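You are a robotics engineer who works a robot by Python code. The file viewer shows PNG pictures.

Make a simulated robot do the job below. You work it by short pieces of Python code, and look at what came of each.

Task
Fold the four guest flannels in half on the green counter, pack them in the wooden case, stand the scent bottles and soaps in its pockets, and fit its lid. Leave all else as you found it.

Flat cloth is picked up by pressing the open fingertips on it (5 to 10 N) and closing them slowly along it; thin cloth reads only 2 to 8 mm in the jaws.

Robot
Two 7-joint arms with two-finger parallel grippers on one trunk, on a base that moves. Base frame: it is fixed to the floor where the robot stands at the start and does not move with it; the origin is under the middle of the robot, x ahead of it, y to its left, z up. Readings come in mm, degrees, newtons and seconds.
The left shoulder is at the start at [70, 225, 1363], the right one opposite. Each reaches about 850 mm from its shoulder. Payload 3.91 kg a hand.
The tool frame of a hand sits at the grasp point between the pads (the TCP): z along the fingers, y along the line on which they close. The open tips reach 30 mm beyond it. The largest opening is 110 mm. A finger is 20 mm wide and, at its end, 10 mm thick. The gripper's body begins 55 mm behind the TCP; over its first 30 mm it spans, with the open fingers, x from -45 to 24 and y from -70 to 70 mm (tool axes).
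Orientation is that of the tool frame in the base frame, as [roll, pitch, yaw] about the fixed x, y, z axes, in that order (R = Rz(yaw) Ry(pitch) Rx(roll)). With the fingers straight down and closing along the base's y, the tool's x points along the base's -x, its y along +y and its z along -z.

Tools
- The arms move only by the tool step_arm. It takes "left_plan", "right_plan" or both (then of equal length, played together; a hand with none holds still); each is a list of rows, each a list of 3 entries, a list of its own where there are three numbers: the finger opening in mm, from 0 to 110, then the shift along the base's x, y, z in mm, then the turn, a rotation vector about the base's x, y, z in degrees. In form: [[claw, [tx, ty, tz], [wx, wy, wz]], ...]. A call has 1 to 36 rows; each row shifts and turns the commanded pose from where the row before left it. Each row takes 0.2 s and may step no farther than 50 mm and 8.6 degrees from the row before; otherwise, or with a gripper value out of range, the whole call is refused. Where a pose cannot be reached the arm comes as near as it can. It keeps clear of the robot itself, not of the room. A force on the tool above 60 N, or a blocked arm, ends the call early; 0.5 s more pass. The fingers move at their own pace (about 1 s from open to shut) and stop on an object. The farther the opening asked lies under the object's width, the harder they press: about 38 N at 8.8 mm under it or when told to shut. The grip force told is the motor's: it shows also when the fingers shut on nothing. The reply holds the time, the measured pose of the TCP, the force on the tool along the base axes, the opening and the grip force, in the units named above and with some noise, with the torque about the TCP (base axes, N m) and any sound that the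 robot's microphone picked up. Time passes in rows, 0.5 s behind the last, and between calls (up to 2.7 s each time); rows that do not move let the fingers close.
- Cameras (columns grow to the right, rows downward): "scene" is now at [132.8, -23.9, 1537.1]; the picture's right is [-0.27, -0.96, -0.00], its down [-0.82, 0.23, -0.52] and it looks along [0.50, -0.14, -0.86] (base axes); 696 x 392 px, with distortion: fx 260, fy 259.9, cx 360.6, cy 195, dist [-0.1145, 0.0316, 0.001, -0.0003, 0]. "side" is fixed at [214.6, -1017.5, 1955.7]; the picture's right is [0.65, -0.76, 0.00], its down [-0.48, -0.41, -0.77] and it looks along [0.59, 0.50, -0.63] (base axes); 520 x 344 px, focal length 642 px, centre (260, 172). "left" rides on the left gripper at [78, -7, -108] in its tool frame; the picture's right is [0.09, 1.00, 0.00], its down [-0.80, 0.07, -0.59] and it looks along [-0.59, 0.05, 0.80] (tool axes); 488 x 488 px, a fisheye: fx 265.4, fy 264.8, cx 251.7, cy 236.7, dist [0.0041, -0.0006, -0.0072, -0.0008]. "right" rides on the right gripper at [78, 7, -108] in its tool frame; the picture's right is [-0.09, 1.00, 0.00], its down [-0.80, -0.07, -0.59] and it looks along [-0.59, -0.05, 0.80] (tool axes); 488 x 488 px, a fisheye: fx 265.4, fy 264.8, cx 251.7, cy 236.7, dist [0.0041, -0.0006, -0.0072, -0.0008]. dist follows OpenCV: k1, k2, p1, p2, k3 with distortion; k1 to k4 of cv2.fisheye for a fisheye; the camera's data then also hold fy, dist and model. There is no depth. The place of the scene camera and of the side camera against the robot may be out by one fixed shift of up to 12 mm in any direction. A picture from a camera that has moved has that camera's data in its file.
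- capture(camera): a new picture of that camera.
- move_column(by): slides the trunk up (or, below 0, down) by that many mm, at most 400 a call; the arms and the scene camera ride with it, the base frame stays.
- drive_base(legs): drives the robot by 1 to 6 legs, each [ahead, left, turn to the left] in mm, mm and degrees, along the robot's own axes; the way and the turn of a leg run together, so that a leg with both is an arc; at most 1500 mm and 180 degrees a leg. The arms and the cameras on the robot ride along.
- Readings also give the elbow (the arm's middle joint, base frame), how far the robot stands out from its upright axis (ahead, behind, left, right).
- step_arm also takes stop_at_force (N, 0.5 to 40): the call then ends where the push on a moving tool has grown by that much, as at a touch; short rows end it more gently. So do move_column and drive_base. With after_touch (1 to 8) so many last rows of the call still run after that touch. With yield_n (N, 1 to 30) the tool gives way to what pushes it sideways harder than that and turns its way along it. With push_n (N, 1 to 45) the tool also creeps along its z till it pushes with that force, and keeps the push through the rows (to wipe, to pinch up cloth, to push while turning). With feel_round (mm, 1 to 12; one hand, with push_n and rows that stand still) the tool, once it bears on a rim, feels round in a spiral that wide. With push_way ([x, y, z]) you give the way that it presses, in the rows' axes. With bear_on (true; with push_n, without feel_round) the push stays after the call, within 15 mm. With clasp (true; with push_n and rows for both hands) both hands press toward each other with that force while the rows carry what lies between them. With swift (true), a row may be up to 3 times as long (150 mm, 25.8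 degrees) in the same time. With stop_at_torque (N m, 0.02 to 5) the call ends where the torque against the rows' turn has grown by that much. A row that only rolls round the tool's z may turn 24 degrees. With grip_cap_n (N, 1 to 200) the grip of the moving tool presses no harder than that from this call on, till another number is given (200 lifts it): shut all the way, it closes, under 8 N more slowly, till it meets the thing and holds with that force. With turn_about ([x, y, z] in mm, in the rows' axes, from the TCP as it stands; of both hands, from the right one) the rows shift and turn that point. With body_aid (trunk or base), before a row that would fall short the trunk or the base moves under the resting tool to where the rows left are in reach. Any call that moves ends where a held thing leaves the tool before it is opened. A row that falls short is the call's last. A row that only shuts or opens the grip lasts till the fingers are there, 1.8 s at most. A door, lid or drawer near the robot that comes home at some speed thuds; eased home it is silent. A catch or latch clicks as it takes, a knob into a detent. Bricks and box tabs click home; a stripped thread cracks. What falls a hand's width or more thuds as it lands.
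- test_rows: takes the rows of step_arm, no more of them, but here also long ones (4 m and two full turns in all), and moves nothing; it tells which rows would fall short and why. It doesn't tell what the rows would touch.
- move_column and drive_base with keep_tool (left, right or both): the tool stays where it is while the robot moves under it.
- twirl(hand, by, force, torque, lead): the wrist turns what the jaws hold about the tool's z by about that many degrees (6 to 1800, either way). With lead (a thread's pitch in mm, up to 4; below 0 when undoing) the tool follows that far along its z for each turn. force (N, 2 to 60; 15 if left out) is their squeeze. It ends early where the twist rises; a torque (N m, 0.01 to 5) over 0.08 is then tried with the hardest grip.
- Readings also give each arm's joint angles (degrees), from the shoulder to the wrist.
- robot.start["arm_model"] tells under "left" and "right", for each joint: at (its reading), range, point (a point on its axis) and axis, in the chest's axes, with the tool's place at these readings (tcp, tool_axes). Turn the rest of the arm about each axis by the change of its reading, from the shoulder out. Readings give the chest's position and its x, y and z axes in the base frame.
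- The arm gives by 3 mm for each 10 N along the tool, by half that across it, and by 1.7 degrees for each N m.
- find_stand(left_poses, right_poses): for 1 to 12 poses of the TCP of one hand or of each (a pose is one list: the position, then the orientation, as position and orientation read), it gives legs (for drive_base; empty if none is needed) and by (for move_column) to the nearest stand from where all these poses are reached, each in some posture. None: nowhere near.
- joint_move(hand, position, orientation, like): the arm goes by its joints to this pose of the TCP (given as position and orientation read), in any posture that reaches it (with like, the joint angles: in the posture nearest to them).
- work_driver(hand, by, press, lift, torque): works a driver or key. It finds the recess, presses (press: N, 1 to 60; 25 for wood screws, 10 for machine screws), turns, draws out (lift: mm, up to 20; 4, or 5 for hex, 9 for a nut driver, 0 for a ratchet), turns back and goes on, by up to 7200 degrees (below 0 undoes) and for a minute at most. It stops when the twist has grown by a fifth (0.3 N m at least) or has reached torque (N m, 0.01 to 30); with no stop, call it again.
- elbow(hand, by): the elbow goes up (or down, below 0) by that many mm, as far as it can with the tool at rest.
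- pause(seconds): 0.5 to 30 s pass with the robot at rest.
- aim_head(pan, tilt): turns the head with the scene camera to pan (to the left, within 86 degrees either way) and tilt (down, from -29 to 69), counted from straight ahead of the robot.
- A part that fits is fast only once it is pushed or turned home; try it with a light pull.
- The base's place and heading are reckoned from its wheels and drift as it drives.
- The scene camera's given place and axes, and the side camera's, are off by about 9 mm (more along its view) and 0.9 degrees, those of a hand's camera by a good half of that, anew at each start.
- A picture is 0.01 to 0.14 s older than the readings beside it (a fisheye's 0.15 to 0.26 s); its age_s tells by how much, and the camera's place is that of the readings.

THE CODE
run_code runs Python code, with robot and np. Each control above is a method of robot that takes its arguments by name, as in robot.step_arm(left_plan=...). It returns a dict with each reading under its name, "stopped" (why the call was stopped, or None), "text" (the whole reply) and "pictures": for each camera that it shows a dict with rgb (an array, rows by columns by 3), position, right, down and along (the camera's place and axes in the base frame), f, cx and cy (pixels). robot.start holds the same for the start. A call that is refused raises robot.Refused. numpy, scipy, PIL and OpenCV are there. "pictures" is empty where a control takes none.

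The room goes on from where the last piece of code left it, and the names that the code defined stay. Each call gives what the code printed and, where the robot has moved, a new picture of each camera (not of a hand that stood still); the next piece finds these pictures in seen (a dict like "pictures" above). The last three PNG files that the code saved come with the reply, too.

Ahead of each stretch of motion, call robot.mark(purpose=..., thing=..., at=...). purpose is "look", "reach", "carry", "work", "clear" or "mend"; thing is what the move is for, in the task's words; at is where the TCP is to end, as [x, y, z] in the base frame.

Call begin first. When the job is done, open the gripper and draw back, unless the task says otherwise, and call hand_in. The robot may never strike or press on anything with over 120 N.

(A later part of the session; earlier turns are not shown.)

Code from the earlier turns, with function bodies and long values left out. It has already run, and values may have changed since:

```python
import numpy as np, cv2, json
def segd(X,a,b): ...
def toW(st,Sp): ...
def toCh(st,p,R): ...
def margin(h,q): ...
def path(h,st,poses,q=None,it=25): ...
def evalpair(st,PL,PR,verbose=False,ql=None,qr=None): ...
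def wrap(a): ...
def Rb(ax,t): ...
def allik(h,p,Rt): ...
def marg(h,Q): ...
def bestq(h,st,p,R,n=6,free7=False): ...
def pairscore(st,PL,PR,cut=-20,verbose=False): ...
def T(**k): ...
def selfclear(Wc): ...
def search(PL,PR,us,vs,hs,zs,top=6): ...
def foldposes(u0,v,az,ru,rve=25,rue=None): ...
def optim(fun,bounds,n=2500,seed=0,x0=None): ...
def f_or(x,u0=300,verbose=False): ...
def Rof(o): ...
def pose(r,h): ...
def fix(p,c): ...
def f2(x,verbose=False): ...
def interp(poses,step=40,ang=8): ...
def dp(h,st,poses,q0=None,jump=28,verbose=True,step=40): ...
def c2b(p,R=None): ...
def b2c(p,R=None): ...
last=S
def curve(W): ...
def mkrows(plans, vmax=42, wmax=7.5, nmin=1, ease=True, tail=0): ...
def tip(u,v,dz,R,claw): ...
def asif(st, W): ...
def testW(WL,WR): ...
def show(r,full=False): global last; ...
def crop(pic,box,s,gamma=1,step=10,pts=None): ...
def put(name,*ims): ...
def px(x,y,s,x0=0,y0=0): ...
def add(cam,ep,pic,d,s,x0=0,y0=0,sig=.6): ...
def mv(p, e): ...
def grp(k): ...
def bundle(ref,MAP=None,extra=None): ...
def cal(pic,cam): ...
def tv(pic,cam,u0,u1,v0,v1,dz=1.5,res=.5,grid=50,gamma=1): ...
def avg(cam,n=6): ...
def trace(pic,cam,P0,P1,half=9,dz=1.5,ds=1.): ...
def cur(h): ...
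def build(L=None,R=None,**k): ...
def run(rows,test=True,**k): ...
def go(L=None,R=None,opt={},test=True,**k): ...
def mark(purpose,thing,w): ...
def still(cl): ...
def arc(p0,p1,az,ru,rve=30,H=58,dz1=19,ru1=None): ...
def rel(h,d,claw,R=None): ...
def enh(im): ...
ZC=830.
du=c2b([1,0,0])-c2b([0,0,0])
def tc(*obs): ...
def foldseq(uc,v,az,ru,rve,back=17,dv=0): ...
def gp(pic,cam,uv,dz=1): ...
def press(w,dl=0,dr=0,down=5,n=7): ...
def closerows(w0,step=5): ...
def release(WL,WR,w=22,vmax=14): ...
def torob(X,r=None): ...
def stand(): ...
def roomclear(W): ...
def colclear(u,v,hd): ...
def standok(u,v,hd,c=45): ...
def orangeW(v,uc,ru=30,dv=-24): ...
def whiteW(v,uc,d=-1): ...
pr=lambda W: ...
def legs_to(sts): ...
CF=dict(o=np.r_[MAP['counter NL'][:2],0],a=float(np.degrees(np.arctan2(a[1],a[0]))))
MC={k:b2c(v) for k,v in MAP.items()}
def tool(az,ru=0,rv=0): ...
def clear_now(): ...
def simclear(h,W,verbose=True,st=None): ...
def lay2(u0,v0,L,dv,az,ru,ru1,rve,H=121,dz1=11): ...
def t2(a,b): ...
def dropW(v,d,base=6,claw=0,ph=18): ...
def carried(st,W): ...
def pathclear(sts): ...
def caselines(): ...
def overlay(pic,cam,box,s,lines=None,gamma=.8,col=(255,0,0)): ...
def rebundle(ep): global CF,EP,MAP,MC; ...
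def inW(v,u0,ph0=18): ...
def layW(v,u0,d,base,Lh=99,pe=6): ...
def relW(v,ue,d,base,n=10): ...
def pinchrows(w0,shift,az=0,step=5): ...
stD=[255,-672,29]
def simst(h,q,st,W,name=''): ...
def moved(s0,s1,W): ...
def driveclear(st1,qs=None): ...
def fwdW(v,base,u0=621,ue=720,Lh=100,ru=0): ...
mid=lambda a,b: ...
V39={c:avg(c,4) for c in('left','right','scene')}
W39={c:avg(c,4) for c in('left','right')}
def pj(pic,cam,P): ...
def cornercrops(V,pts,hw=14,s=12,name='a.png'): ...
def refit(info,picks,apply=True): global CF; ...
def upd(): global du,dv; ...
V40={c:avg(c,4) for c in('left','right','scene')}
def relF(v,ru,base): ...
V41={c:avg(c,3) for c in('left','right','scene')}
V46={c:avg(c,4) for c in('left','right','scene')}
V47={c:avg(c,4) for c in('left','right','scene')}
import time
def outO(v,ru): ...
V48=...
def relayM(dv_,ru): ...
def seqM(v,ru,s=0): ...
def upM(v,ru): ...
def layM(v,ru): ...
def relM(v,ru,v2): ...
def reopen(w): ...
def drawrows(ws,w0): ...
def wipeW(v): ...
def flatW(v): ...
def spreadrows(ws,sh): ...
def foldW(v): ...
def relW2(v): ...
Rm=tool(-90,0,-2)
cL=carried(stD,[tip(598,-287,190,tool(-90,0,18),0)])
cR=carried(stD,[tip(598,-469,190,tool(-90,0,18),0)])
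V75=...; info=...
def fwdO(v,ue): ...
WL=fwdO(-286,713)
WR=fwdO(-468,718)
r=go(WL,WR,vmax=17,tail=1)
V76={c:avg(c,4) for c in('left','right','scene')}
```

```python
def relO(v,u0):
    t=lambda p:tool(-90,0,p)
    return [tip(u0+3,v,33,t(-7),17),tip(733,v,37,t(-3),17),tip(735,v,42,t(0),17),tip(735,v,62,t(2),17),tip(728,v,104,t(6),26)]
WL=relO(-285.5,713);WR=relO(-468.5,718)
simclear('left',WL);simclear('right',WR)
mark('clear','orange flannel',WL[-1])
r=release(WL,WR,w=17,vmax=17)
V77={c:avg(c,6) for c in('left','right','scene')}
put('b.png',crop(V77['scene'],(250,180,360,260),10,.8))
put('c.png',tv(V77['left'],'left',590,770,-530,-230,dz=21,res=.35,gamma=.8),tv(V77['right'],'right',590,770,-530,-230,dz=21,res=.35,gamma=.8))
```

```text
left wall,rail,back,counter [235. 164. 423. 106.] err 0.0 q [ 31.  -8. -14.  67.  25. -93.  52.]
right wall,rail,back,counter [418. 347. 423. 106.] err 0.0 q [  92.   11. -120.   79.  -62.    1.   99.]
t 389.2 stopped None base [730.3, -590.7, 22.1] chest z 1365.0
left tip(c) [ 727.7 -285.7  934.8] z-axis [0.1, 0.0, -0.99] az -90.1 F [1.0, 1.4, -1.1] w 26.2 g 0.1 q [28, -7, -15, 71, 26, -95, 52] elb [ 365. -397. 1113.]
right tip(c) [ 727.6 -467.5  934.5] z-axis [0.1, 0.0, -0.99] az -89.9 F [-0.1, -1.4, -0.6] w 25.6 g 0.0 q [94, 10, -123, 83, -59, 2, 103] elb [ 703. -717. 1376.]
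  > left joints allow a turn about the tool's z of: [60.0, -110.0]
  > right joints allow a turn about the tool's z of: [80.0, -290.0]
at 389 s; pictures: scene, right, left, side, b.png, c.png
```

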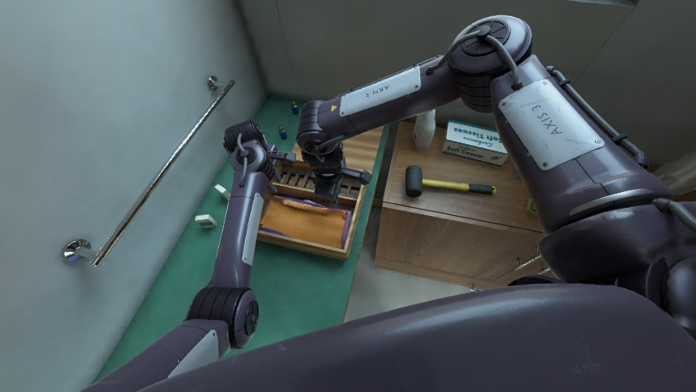

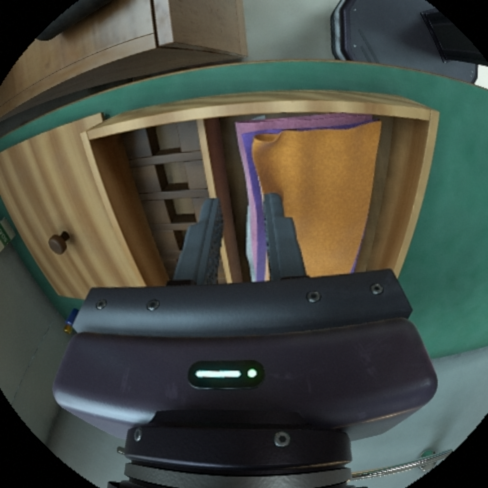

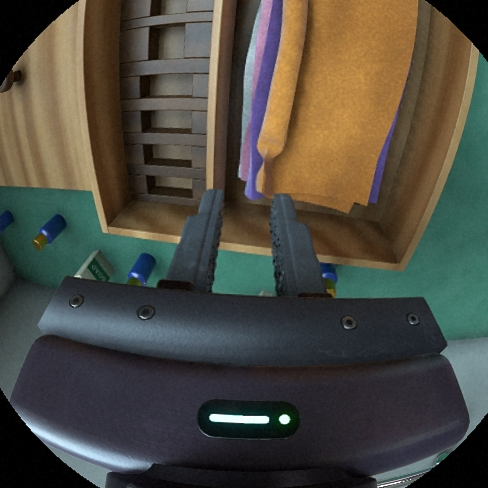

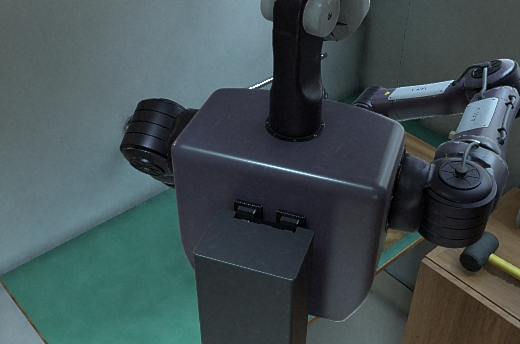

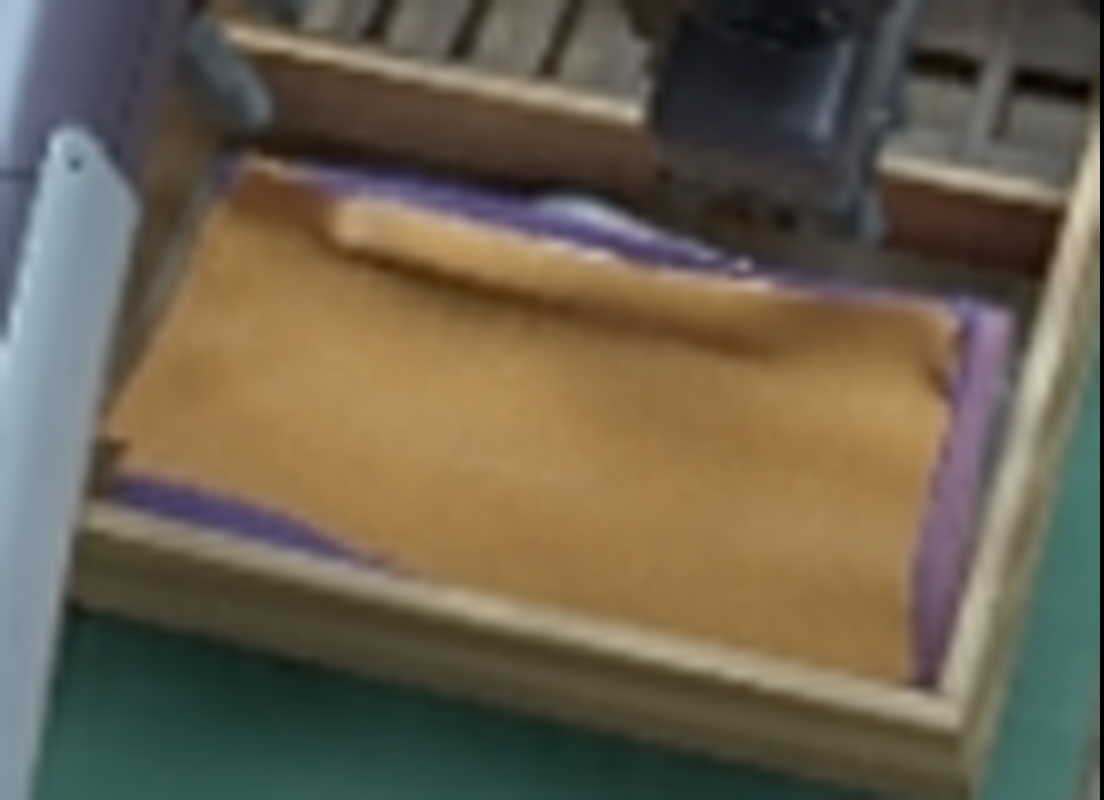

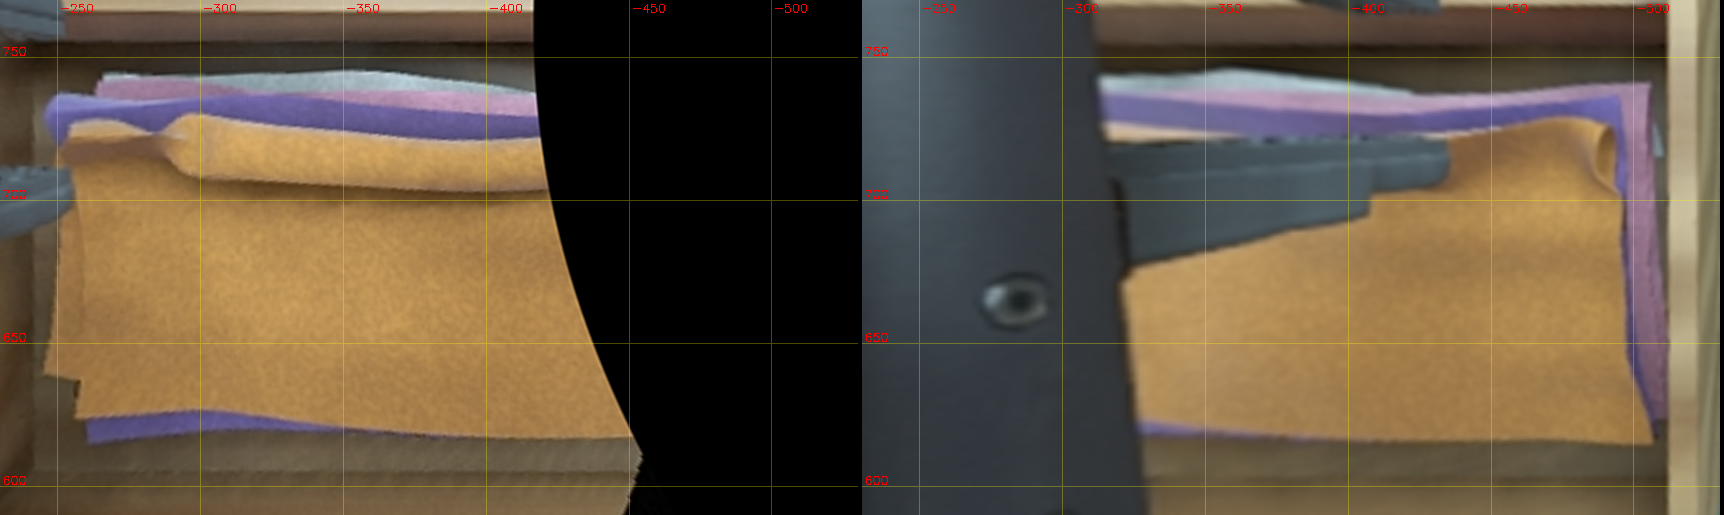

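```python
V77={c:avg(c,12) for c in('left','right','scene')}
put('a.png',crop(V77['left'],(100,0,300,240),5,.6))
put('b.png',crop(V77['right'],(105,105,305,290),5,.6))
print(tc((V77['left'],'left',(268,194)),(V77['scene'],'scene',(274.3,195.3))))
print({k:v.round(1) for k,v in MC.items()})
```

```text
(array([ 716.3, -273.8,   60. ]), [1.0, 1.0])
{'b1 top': array([ 641.6, -170.9,  886.8]), 'b2 top': array([ 859.7, -129.5,  886.1]), 'b3 top': array([1000.5, -172.6,  884.1]), 'b4top': array([1145.6, -166.6,  882.8]), 'case FL top': array([ 859. , -225.8,  903.4]), 'case FLin top': array([ 850.2, -233.9,  903.3]), 'case FR top': array([ 857.3, -530. ,  903.3]), 'case FRin top': array([ 848.8, -521.9,  903.3]), 'case NL top': array([ 589.2, -226.2,  903.4]), 'case NR top': array([ 589.2, -530.8,  903.4]), 'case NRin top': array([ 597.5, -523.4,  903.3]), 'counter FL': array([1231.8,   -0.8,  828.5]), 'counter FR': array([1229.9, -558.3,  828.5]), 'counter NL': array([ -0.1,   0.1, 828.4]), 'counter NR': array([  -0.9, -558.5,  828.5]), 'knob': array([1015.4, -384.9,  867.9]), 'lid FL': array([1154.4, -230.7,  839.4]), 'lid FR': array([1153. , -536.2,  839.4]), 'lid NR': array([ 881.6, -536.2,  839.3]), 'orange FL': array([549.8, -22.4, 830.9]), 'orange FR': array([ 538.5, -274.9,  830.7]), 'orange NL': array([301. , -15.6, 830.8]), 'orange NR': array([ 289.6, -266.6,  830.6]), 'pink FL': array([ 273.7, -298.3,  831.1]), 'pink FR': array([ 260.6, -550.6,  830.8]), 'pink NL': array([  24.5, -289.2,  830.6]), 'pink NR': array([  12.2, -541.1,  830.7]), 'purple FL': array([265.9, -19.2, 830.8]), 'purple FR': array([ 266.7, -269.9,  830.7]), 'purple NL': array([ 17.7, -20.9, 830.8]), 'purple NR': array([  18.6, -273.1,  830.7]), 'rail near': array([ 383.6,  -63.5, 1076.9]), 's1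 top': array([598.2, -80.8, 888.8]), 's2 top': array([706.4, -84.6, 883.8]), 's3 top': array([ 935.9, -112. ,  886.5]), 's4 top': array([1204.9, -395.2,  882.1]), 'white FL': array([ 545.5, -292.7,  830.8]), 'white FR': array([ 543.6, -545.8,  830.7]), 'white NL': array([ 296.3, -293.5,  830.6]), 'white NR': array([ 294.1, -546.1,  830.7])}
at 389 s; pictures: a.png, b.png
```

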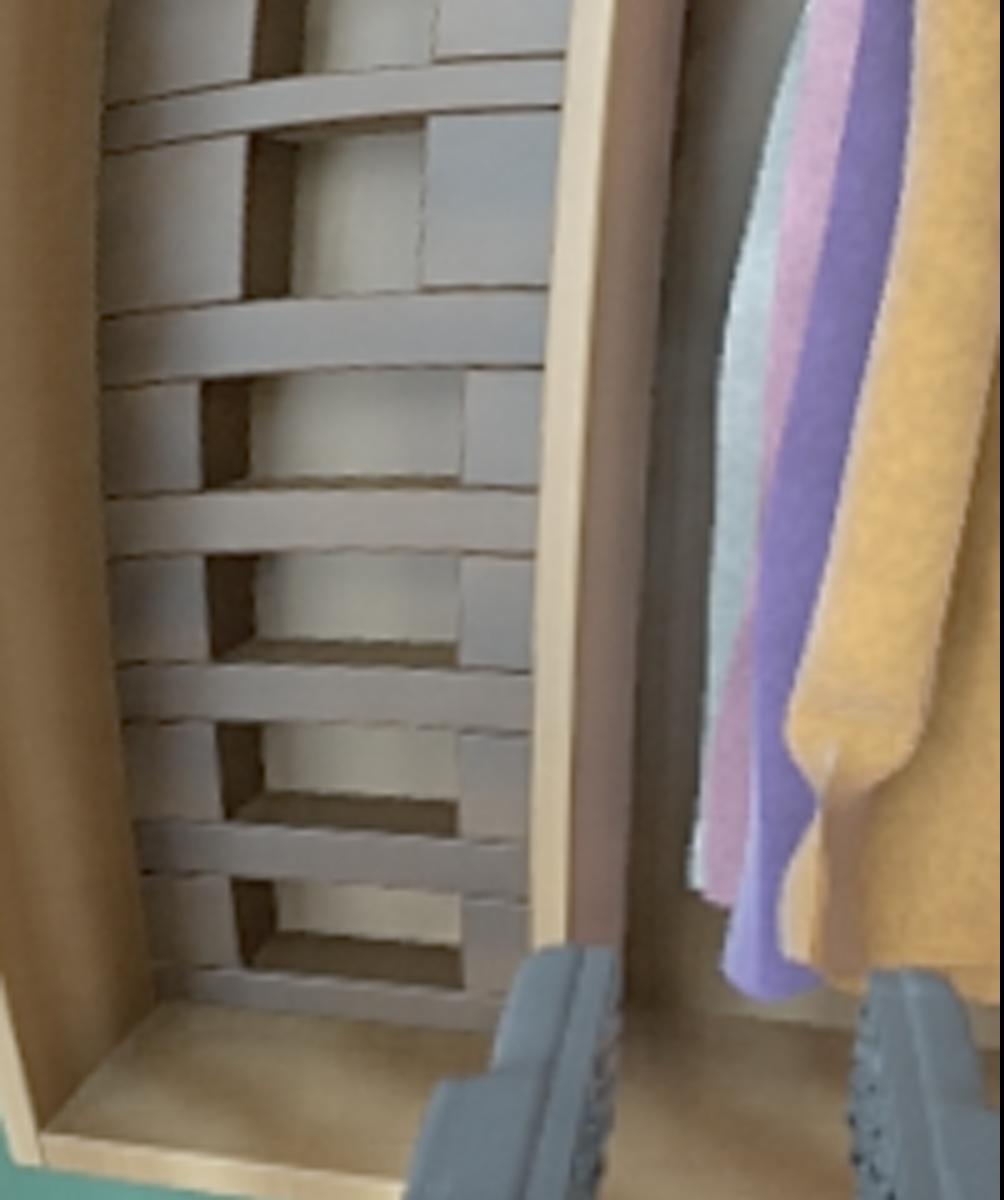

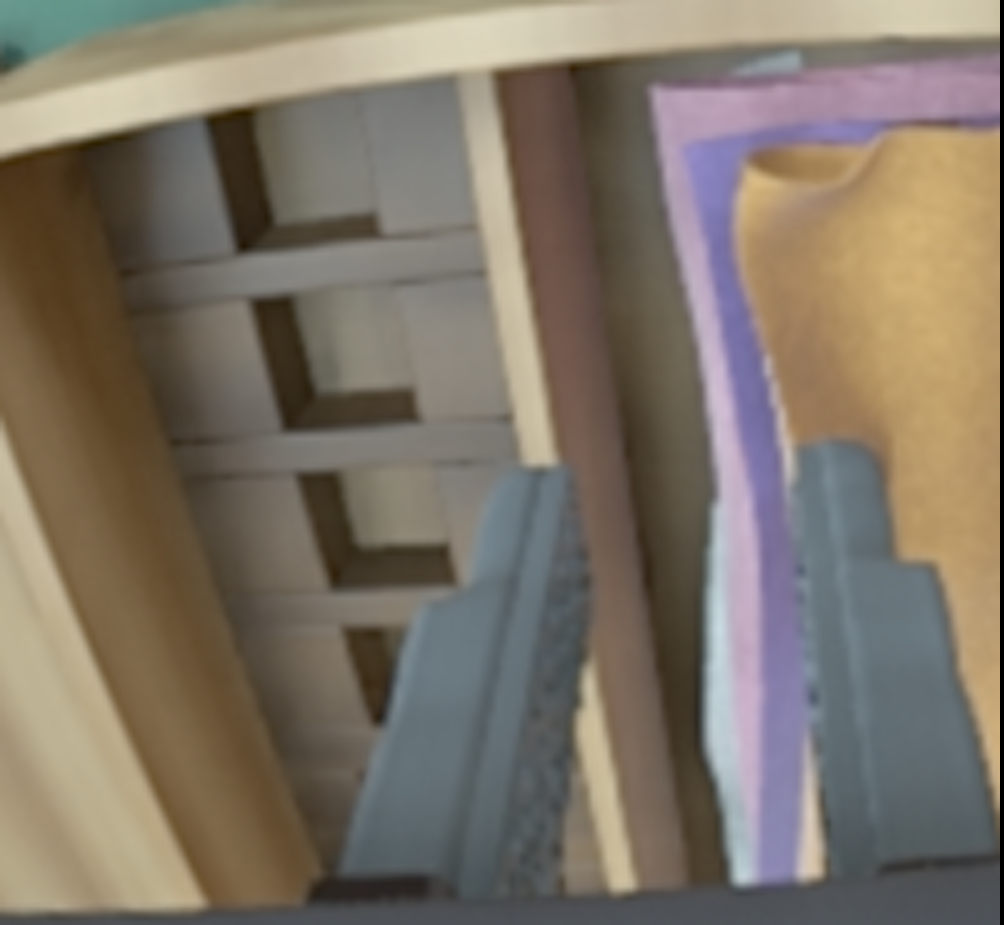

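```python
pl_=lambda x,y:px(x,y,5,100,0);pr_2=lambda x,y:px(x,y,5,105,105)
for a,b in(((250,80),(333,590)),((434,63),(455,585)),((247,134),(344,628))):
    print(tc((V77['left'],'left',pl_(*a)),(V77['right'],'right',pr_2(*b))))
for dz in(26,):
    put('a.png',tv(V77['left'],'left',760,860,-440,-225,dz=dz,res=.2,grid=10,gamma=.6))
    put('b.png',tv(V77['right'],'right',760,860,-530,-360,dz=dz,res=.2,grid=10,gamma=.6))
```

```text
(array([ 822.7, -406.2,   25.1]), [0.4, 0.4])
(array([ 793.4, -406.1,   23.9]), [0.8, 0.8])
(array([ 822.5, -396.4,   25.6]), [0.4, 0.4])
at 389 s; pictures: a.png, b.png
```

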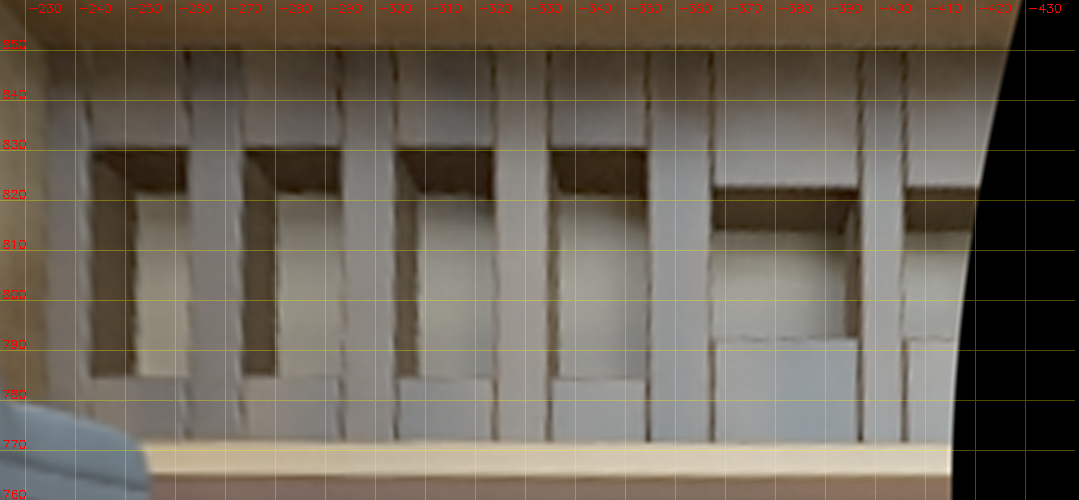

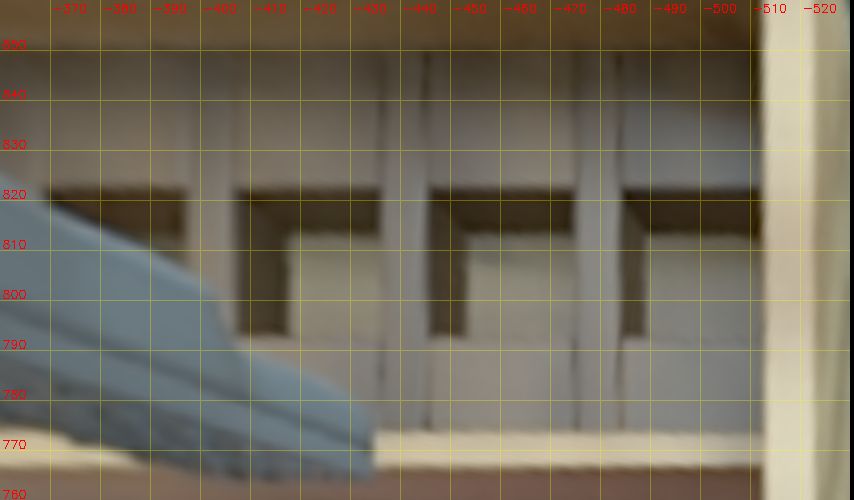

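```python
PS=[(807.5,v) for v in(-252.8,-283.3,-313.8,-344.6)];PB=[(807.4,v) for v in(-382.2,-421,-460,-499)]
put('a.png',crop(V41['left'],(140,155,280,290),7,.7),crop(V77['left'],(0,200,170,300),6,.7))
put('b.png',crop(V75['left'],(0,55,160,235),6,.7),crop(V75['right'],(20,170,140,290),7,.7))
put('c.png',crop(V77['scene'],(185,85,365,240),7,.7))
```

```text
at 389 s; pictures: b.png, c.png
```

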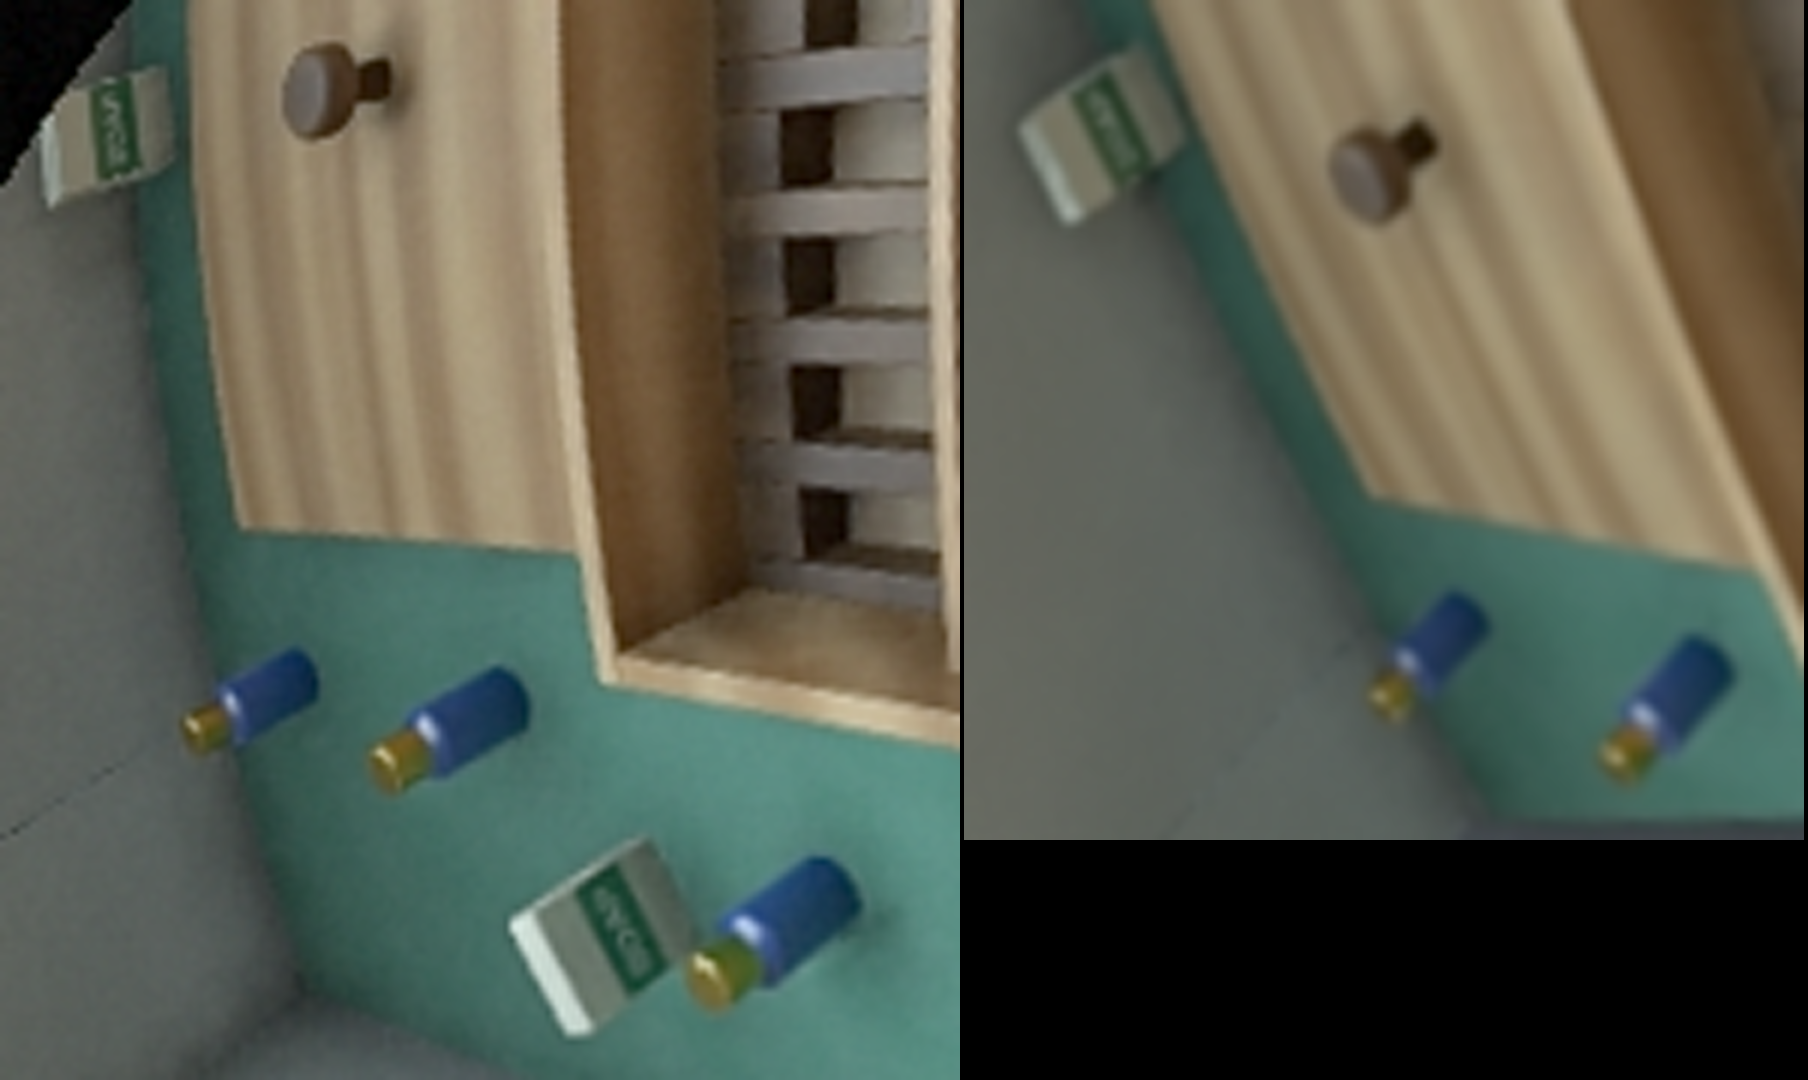

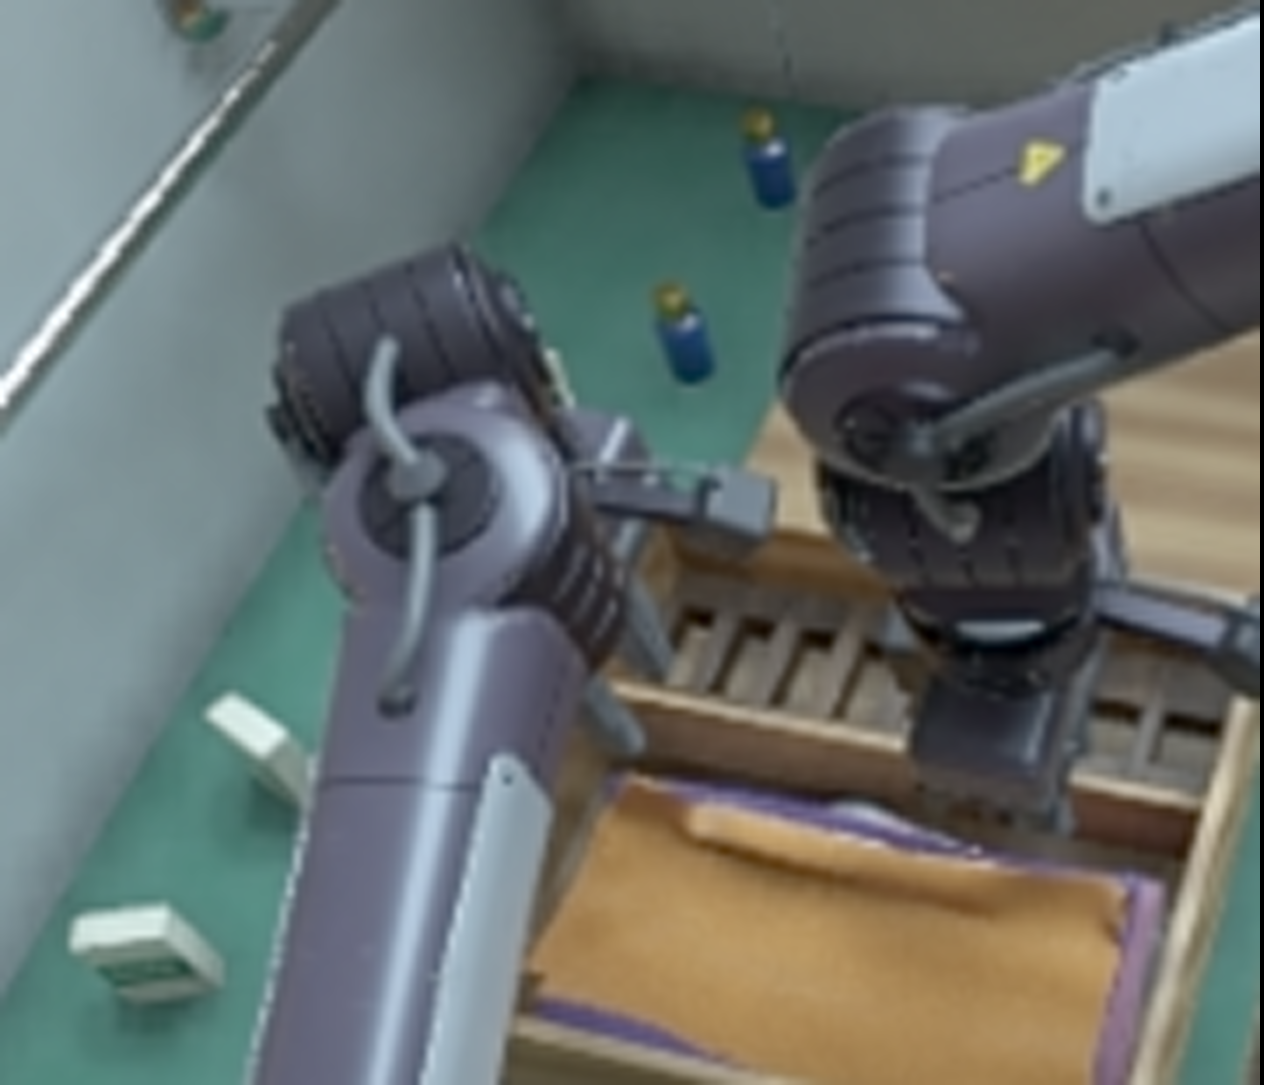

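```python
CFA=dict(o=np.array([572.2,107.2,0]),a=-7.784705096451358);CFB=dict(o=np.array([568.9,105.8,0]),a=-7.531324004091263);CFC=dict(CF)
class useCF:
    def __init__(s,C):s.C=C
    def __enter__(s):
        global CF;s.old=CF;CF=s.C
    def __exit__(s,*a):
        global CF;CF=s.old
def tvs(views,c,dz,hw=40,res=.25,gamma=.9):
    out=[]
    for pic,cam,C in views:
        with useCF(C):out.append(tv(pic,cam,c[0]-hw,c[0]+hw,c[1]-hw,c[1]+hw,dz=dz,res=res,grid=20,gamma=gamma))
    return out
v12=[(V41['left'],'left',CFA),(V41['scene'],'scene',CFA),(V48['left'],'left',CFB),(V77['scene'],'scene',CFC),(V39['right'],'right',CFA)]
put('a.png',*tvs(v12,(600,-80),55))
put('b.png',*tvs([(V41['left'],'left',CFA),(V41['scene'],'scene',CFA),(V46['left'],'left',CFB),(V77['scene'],'scene',CFC),(W39['left'],'left',CFA)],(700,-80),55))
put('c.png',*tvs([(V75['left'],'left',CFC),(V41['scene'],'scene',CFA),(V46['left'],'left',CFB),(V48['right'],'right',CFB),(V41['left'],'left',CFA)],(940,-120),55))
```

```text
at 389 s; pictures: a.png, b.png, c.png
```

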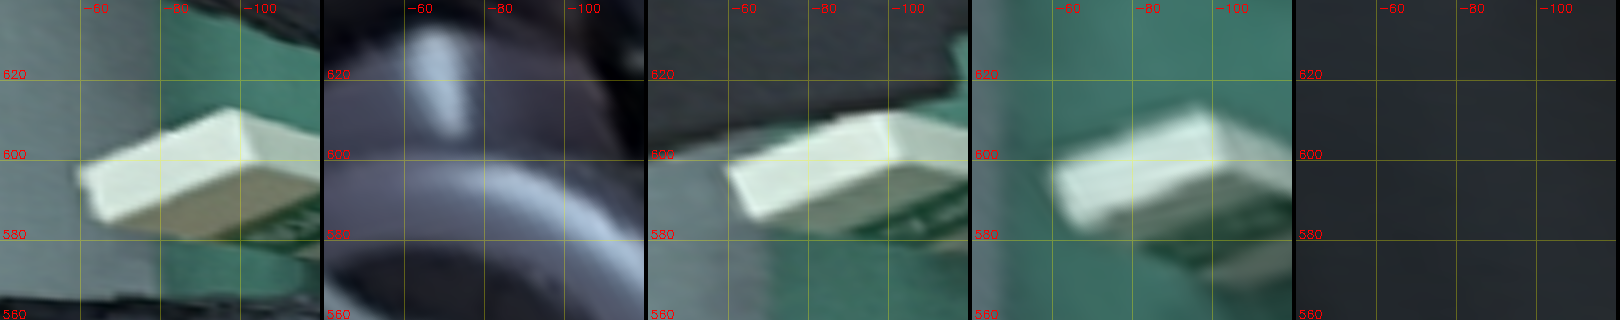

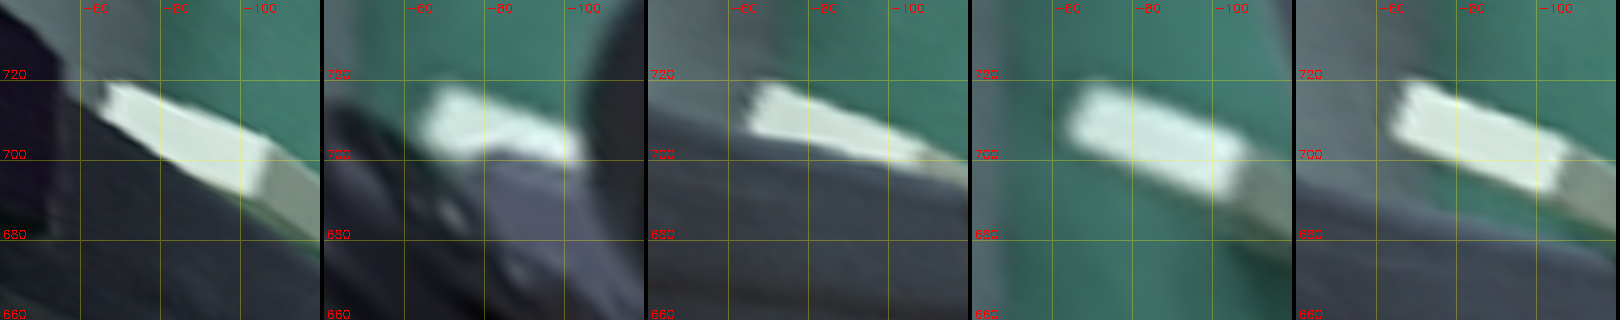

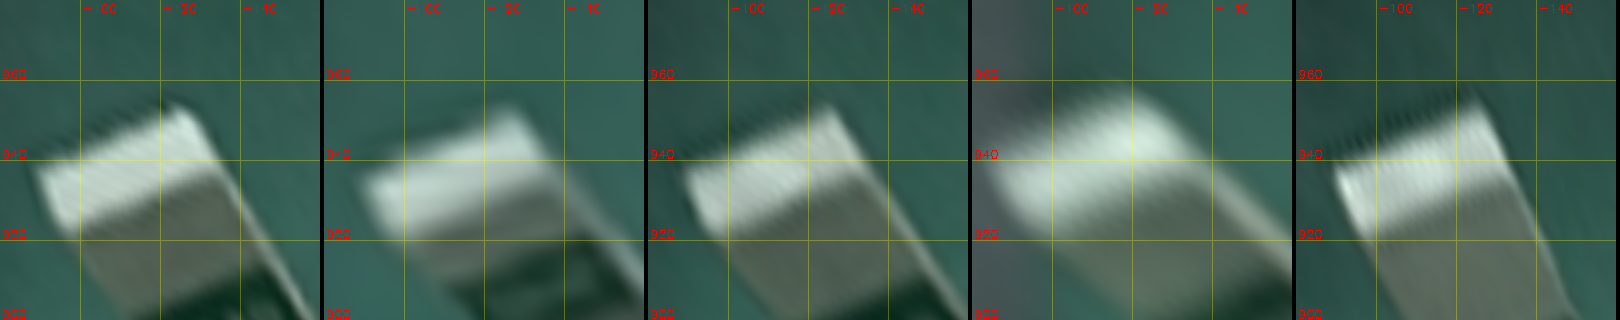

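```python
put('a.png',*tvs([(V75['right'],'right',CFC),(V76['scene'],'scene',CFC),(V46['right'],'right',CFB),(V48['right'],'right',CFB),(V48['left'],'left',CFB),(V40['scene'],'scene',CFA)],(1200,-400),55))
def bot(views,c,dz=55):
    ims=[]
    for pic,cam,C in views:
        with useCF(C):
            uv=pj(pic,cam,[c[0],c[1],28])[0];hw=22 if cam!='scene' else 12;s=int(300/hw/2);x0,y0=int(uv[0])-hw,int(uv[1])-hw
            im=crop(pic,(x0,y0,x0+2*hw,y0+2*hw),s,.7).copy()
            for r_,z in BOT:
                a=np.linspace(0,2*np.pi,28)
                for q in pj(pic,cam,np.c_[c[0]+r_*np.cos(a),c[1]+r_*np.sin(a),0*a+z]):cv2.circle(im,(int((q[0]-x0+.5)*s),int((q[1]-y0+.5)*s)),1,(255,0,0),-1)
        ims.append(im)
    return ims
BOT=[(12,0),(12,38),(8,55)]
put('b.png',*bot([(V41['left'],'left',CFA),(V41['scene'],'scene',CFA),(V48['left'],'left',CFB),(V47['scene'],'scene',CFB)],(641.6,-171)),*bot([(V77['left'],'left',CFC),(V75['left'],'left',CFC)],(859.7,-129.5)))
put('c.png',*bot([(V77['left'],'left',CFC),(V77['scene'],'scene',CFC),(V75['right'],'right',CFC)],(1000.5,-172.6)),*bot([(V75['left'],'left',CFC),(V77['scene'],'scene',CFC),(V75['right'],'right',CFC)],(1145.6,-166.6)))
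```

```text
at 389 s; pictures: a.png, b.png, c.png
```

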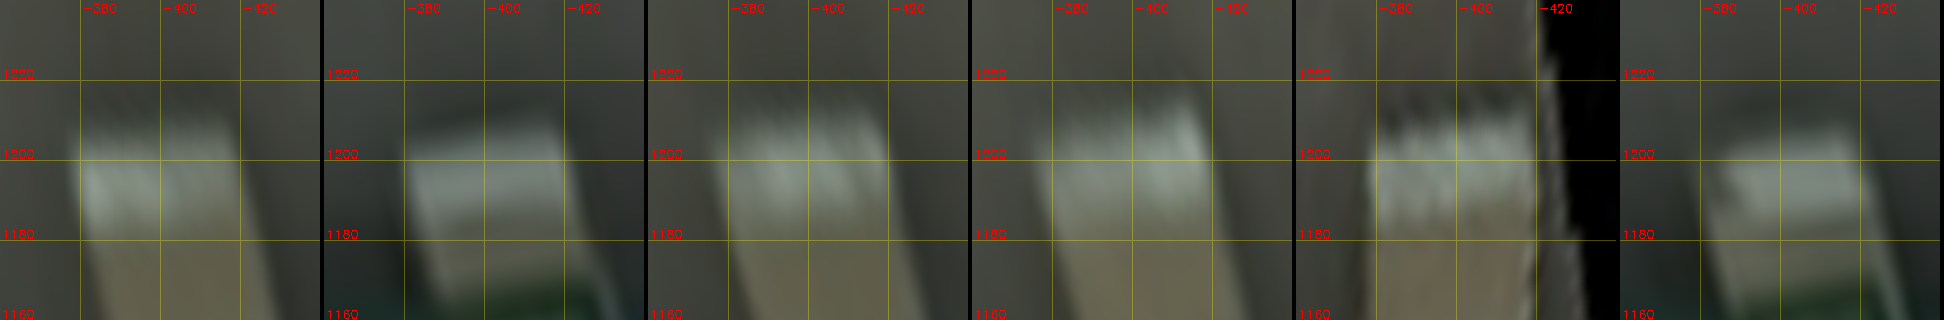

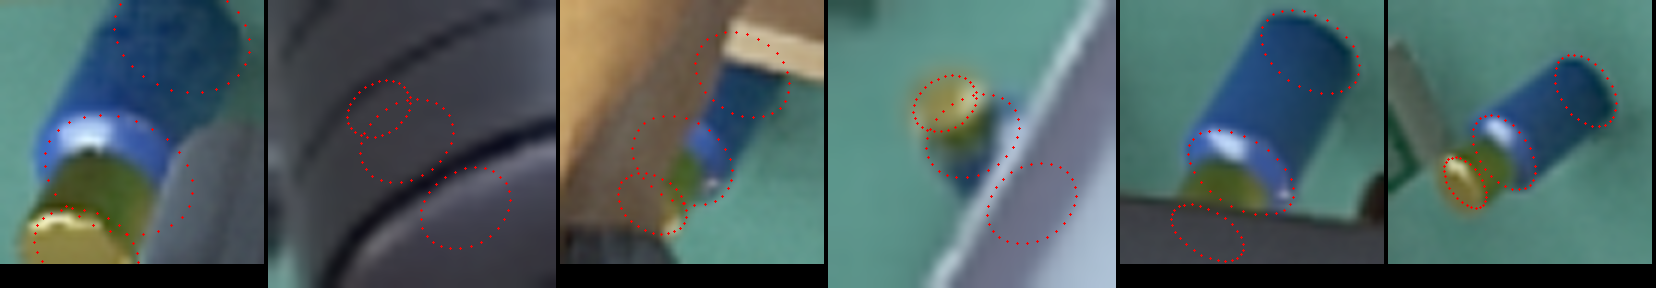

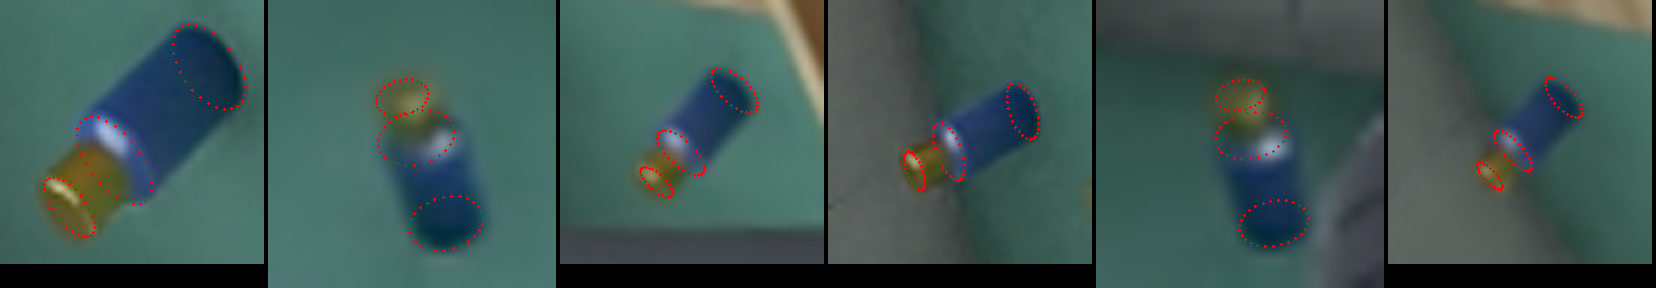

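```python
def gw(u,v,dz,R,claw):return (np.array([u,v,ZC+dz])-20*R[:,2],R,claw)
IT=dict(b1=(641.6,-170.5),b2=(859.7,-129.5),b3=(1000.5,-172.6),b4=(1145.6,-166.6),s1=(598.5,-81),s2=(705.5,-86),s3=(937.5,-111.5),s4=(1198,-399))
def posescore(h,st,w):
    q,c=bestq(h,st,w[0],w[1]);return c,q
t0=time.time()
cands={'b1':[(-90,0),(-90,-10),(-90,10)],'b2':[(-90,10),(-90,15),(-120,15)],'b3':[(-120,10),(-150,15),(-150,25)],'b4':[(-150,20),(-150,30),(-170,25),(30,-20),(30,-30)],
       's1':[(-67,25),(-67,32)],'s2':[(-111,22),(-111,30)],'s3':[(-67,15),(-67,25)],'s4':[(-173,22),(-173,30)]}
plc={'b1':(PB[3],[-90]),'b2':(PB[2],[-90]),'b3':(PB[1],[-90]),'b4':(PB[0],[-90,90]),'s1':(PS[1],[0,180]),'s2':(PS[2],[0,180]),'s3':(PS[3],[0,180]),'s4':(PS[0],[-90])}
def evalstand(st,hands=('left',),verbose=True):
    out={}
    for k,C in cands.items():
        best=(-99,)
        for h in hands:
            for az,ln in C:
                dz=36 if k[0]=='b' else 46
                c1,_=posescore(h,st,gw(*IT[k],dz,tool(az,ln),0))
                if c1<=best[0]:continue
                for a2 in plc[k][1]:
                    c2=min(posescore(h,st,gw(*plc[k][0],z,tool(a2,ln),0))[0] for z in(dz+6,dz+85))
                    if min(c1,c2)>best[0]:best=(round(min(c1,c2)),h[0],az,ln,a2,round(c1),round(c2))
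        out[k]=best
    if verbose:print(st,'col',round(colclear(*st[:3])),out)
    return out
for st in([535,-680,10,1363],[535,-680,10,1300],[535,-690,0,1330],[535,-665,22,1300]):evalstand(st)
for st in([535,-625,55,1363],[535,-625,55,1310],[535,-610,70,1330]):evalstand(st,('left','right'))
print(time.time()-t0)
```

```text
[535, -680, 10, 1363] col 51 {'b1': (17, 'l', -90, 10, -90, 19, 17), 'b2': (16, 'l', -90, 10, -90, 17, 16), 'b3': (16, 'l', -120, 10, -90, 22, 16), 'b4': (21, 'l', -150, 30, 90, 21, 28), 's1': (15, 'l', -67, 25, 180, 24, 15), 's2': (13, 'l', -111, 22, 180, 30, 13), 's3': (12, 'l', -67, 15, 180, 22, 12), 's4': (7, 'l', -173, 22, -90, 16, 7)}
[535, -680, 10, 1300] col 51 {'b1': (13, 'l', -90, 10, -90, 21, 13), 'b2': (11, 'l', -90, 10, -90, 17, 11), 'b3': (10, 'l', -150, 15, -90, 32, 10), 'b4': (22, 'l', -150, 30, 90, 29, 22), 's1': (9, 'l', -67, 25, 0, 26, 9), 's2': (8, 'l', -111, 22, 0, 26, 8), 's3': (12, 'l', -67, 15, 0, 17, 12), 's4': (8, 'l', -173, 22, -90, 15, 8)}
[535, -690, 0, 1330] col 50 {'b1': (8, 'l', -90, 10, -90, 22, 8), 'b2': (8, 'l', -120, 15, -90, 25, 8), 'b3': (5, 'l', -150, 25, -90, 47, 5), 'b4': (21, 'l', -150, 30, 90, 31, 21), 's1': (12, 'l', -67, 32, 0, 30, 12), 's2': (9, 'l', -111, 30, 0, 27, 9), 's3': (14, 'l', -67, 25, 0, 22, 14), 's4': (13, 'l', -173, 22, -90, 15, 13)}
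[535, -665, 22, 1300] col 51 {'b1': (15, 'l', -90, 0, -90, 15, 20), 'b2': (14, 'l', -120, 15, -90, 18, 14), 'b3': (16, 'l', -120, 10, -90, 18, 16), 'b4': (19, 'l', -150, 30, 90, 19, 25), 's1': (12, 'l', -67, 25, 180, 26, 12), 's2': (10, 'l', -111, 22, 180, 26, 10), 's3': (13, 'l', -67, 15, 0, 17, 13), 's4': (11, 'l', -173, 22, -90, 11, 11)}
[535, -625, 55, 1363] col 64 {'b1': (6, 'r', -90, 10, -90, 9, 6), 'b2': (12, 'r', -90, 10, -90, 18, 12), 'b3': (18, 'r', -120, 10, -90, 21, 18), 'b4': (13, 'r', 30, -30, 90, 13, 15), 's1': (20, 'l', -67, 25, 180, 20, 37), 's2': (35, 'l', -111, 30, 180, 37, 35), 's3': (20, 'r', -67, 25, 0, 20, 31), 's4': (26, 'r', -173, 30, -90, 26, 36)}
[535, -625, 55, 1310] col 64 {'b1': (4, 'l', -90, 0, -90, 6, 4), 'b2': (5, 'r', -90, 10, -90, 22, 5), 'b3': (11, 'r', -120, 10, -90, 24, 11), 'b4': (15, 'r', 30, -20, -90, 15, 17), 's1': (15, 'l', -67, 25, 180, 15, 34), 's2': (26, 'l', -111, 30, 180, 26, 29), 's3': (26, 'r', -67, 25, 0, 26, 27), 's4': (25, 'r', -173, 30, -90, 25, 30)}
[535, -610, 70, 1330] col 74 {'b1': (-22, 'l', -90, 0, -90, 6, -22), 'b2': (-23, 'l', -120, 15, -90, 5, -23), 'b3': (2, 'r', -120, 10, -90, 31, 2), 'b4': (15, 'r', -170, 25, 90, 25, 15), 's1': (31, 'r', -67, 32, 0, 34, 31), 's2': (33, 'l', -111, 30, 180, 33, 33), 's3': (24, 'r', -67, 25, 0, 39, 24), 's4': (19, 'r', -173, 30, -90, 26, 19)}
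0.8174974918365479
at 389 s; pictures: none, as the robot has not moved
```

```python
def back(w,d,claw=None):return (w[0]-d*w[1][:,2],w[1],w[2] if claw is None else claw)
def up(w,d,claw=None):return (w[0]+[0,0,d],w[1],w[2] if claw is None else claw)
def cyc(k,az,ln,P,a2):
    dz=36 if k[0]=='b' else 46;g=gw(*IT[k],dz,tool(az,ln),0);p=gw(*P,dz+6,tool(a2,ln),0)
    return [back(g,75),g,back(g,95),up(p,80),p,up(p,72)]
def seqW(S):return sum([cyc(*a) for a in S],[])
S_A=[('b1',-90,5,PB[3],-90),('s1',-67,25,PS[3],-180),('s2',-111,22,PS[1],-180),('s3',-67,20,PS[2],-180),('b2',-90,10,PB[2],-90),('b3',-120,12,PB[1],-90),('b4',-150,25,PB[0],-90),('s4',-173,24,PS[0],-90)]
S_B=[('b1',-90,5,PB[3],-90),('s1',-67,25,PS[3],0),('s2',-111,22,PS[1],0),('s3',-67,20,PS[2],0),('b2',-90,10,PB[2],-90),('b3',-120,12,PB[1],-90),('b4',-150,25,PB[0],-90),('s4',-173,24,PS[0],-90)]
qL=np.array(last['left_joint angles'])
for st in([535,-680,10,1363],[500,-680,10,1363],[535,-668,20,1340],[535,-680,10,1420]):
    for nm,S in(('A',S_A),('B',S_B)):
        out=[]
        for a in S:
            Q,m=dp('left',st,pr(cyc(*a)),q0=qL,verbose=False);out.append((a[0],round(m),None if Q is None else Q[len(Q)//2,:3].round().astype(int).tolist()))
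        print(st,nm,out)
```

```text
[535, -680, 10, 1363] A [('b1', 2, [86, 81, -120]), ('s1', -2, [-40, 0, 43]), ('s2', 6, [-49, 38, 41]), ('s3', 0, [109, -23, 141]), ('b2', 2, [88, 65, -114]), ('b3', -5, [101, 52, -130]), ('b4', 6, [104, 40, -140]), ('s4', -12, [7, 15, -5])]
[535, -680, 10, 1363] B [('b1', 2, [86, 81, -120]), ('s1', 1, [-53, 126, 7]), ('s2', 2, [111, -15, 144]), ('s3', 7, [103, 45, -137]), ('b2', 2, [88, 65, -114]), ('b3', -5, [101, 52, -130]), ('b4', 6, [104, 40, -140]), ('s4', -12, [7, 15, -5])]
[500, -680, 10, 1363] A [('b1', 10, [-54, 132, 11]), ('s1', -5, [-33, -1, 39]), ('s2', 5, [-50, 55, 35]), ('s3', 0, [34, 62, -43]), ('b2', 2, [94, 59, -120]), ('b3', 2, [94, 50, -120]), ('b4', -99, None), ('s4', -14, [17, 15, -7])]
[500, -680, 10, 1363] B [('b1', 10, [-54, 132, 11]), ('s1', 4, [-55, 138, 6]), ('s2', 2, [109, -18, 143]), ('s3', 0, [104, -16, 139]), ('b2', 2, [94, 59, -120]), ('b3', 2, [94, 50, -120]), ('b4', -99, None), ('s4', -14, [17, 15, -7])]
[535, -668, 20, 1340] A [('b1', 7, [89, 63, -115]), ('s1', -10, [-31, -4, 30]), ('s2', 1, [-41, 72, 23]), ('s3', 2, [112, 43, -141]), ('b2', 6, [109, 40, -135]), ('b3', -12, [98, 37, -122]), ('b4', 6, [103, 25, -134]), ('s4', 2, [110, 13, -141])]
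[535, -668, 20, 1340] B [('b1', 7, [89, 63, -115]), ('s1', 4, [-58, 143, 18]), ('s2', -19, [115, 48, -147]), ('s3', 7, [104, 28, -136]), ('b2', 6, [109, 40, -135]), ('b3', -12, [98, 37, -122]), ('b4', 6, [103, 25, -134]), ('s4', 2, [110, 13, -141])]
[535, -680, 10, 1420] A [('b1', -11, [-39, -5, 13]), ('s1', 7, [-46, -4, 28]), ('s2', 15, [-38, 16, 38]), ('s3', 3, [-1, 2, 5]), ('b2', 2, [81, 61, -117]), ('b3', -10, [-8, 10, 2]), ('b4', -99, None), ('s4', -4, [21, 33, -28])]
[535, -680, 10, 1420] B [('b1', -11, [-39, -5, 13]), ('s1', 4, [91, 70, -135]), ('s2', 2, [97, -17, 142]), ('s3', 1, [97, -15, 140]), ('b2', 2, [81, 61, -117]), ('b3', -10, [-8, 10, 2]), ('b4', -99, None), ('s4', -4, [21, 33, -28])]
at 389 s; pictures: none, as the robot has not moved
```

```python
import inspect
V={c:avg(c,4) for c in ['scene','side']}
from PIL import Image
Image.fromarray(V['scene']['rgb'].astype(np.uint8)).resize((1392,784),Image.LANCZOS).save('a.png')
Image.fromarray(V['side']['rgb'].astype(np.uint8)).resize((1300,860),Image.LANCZOS).save('b.png')
print(stand())
```

```text
[np.float64(253.0900354934332), np.float64(-668.3381930096306), np.float64(29.147283434752637), 1365.0]
at 389 s; pictures: a.png, b.png
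```

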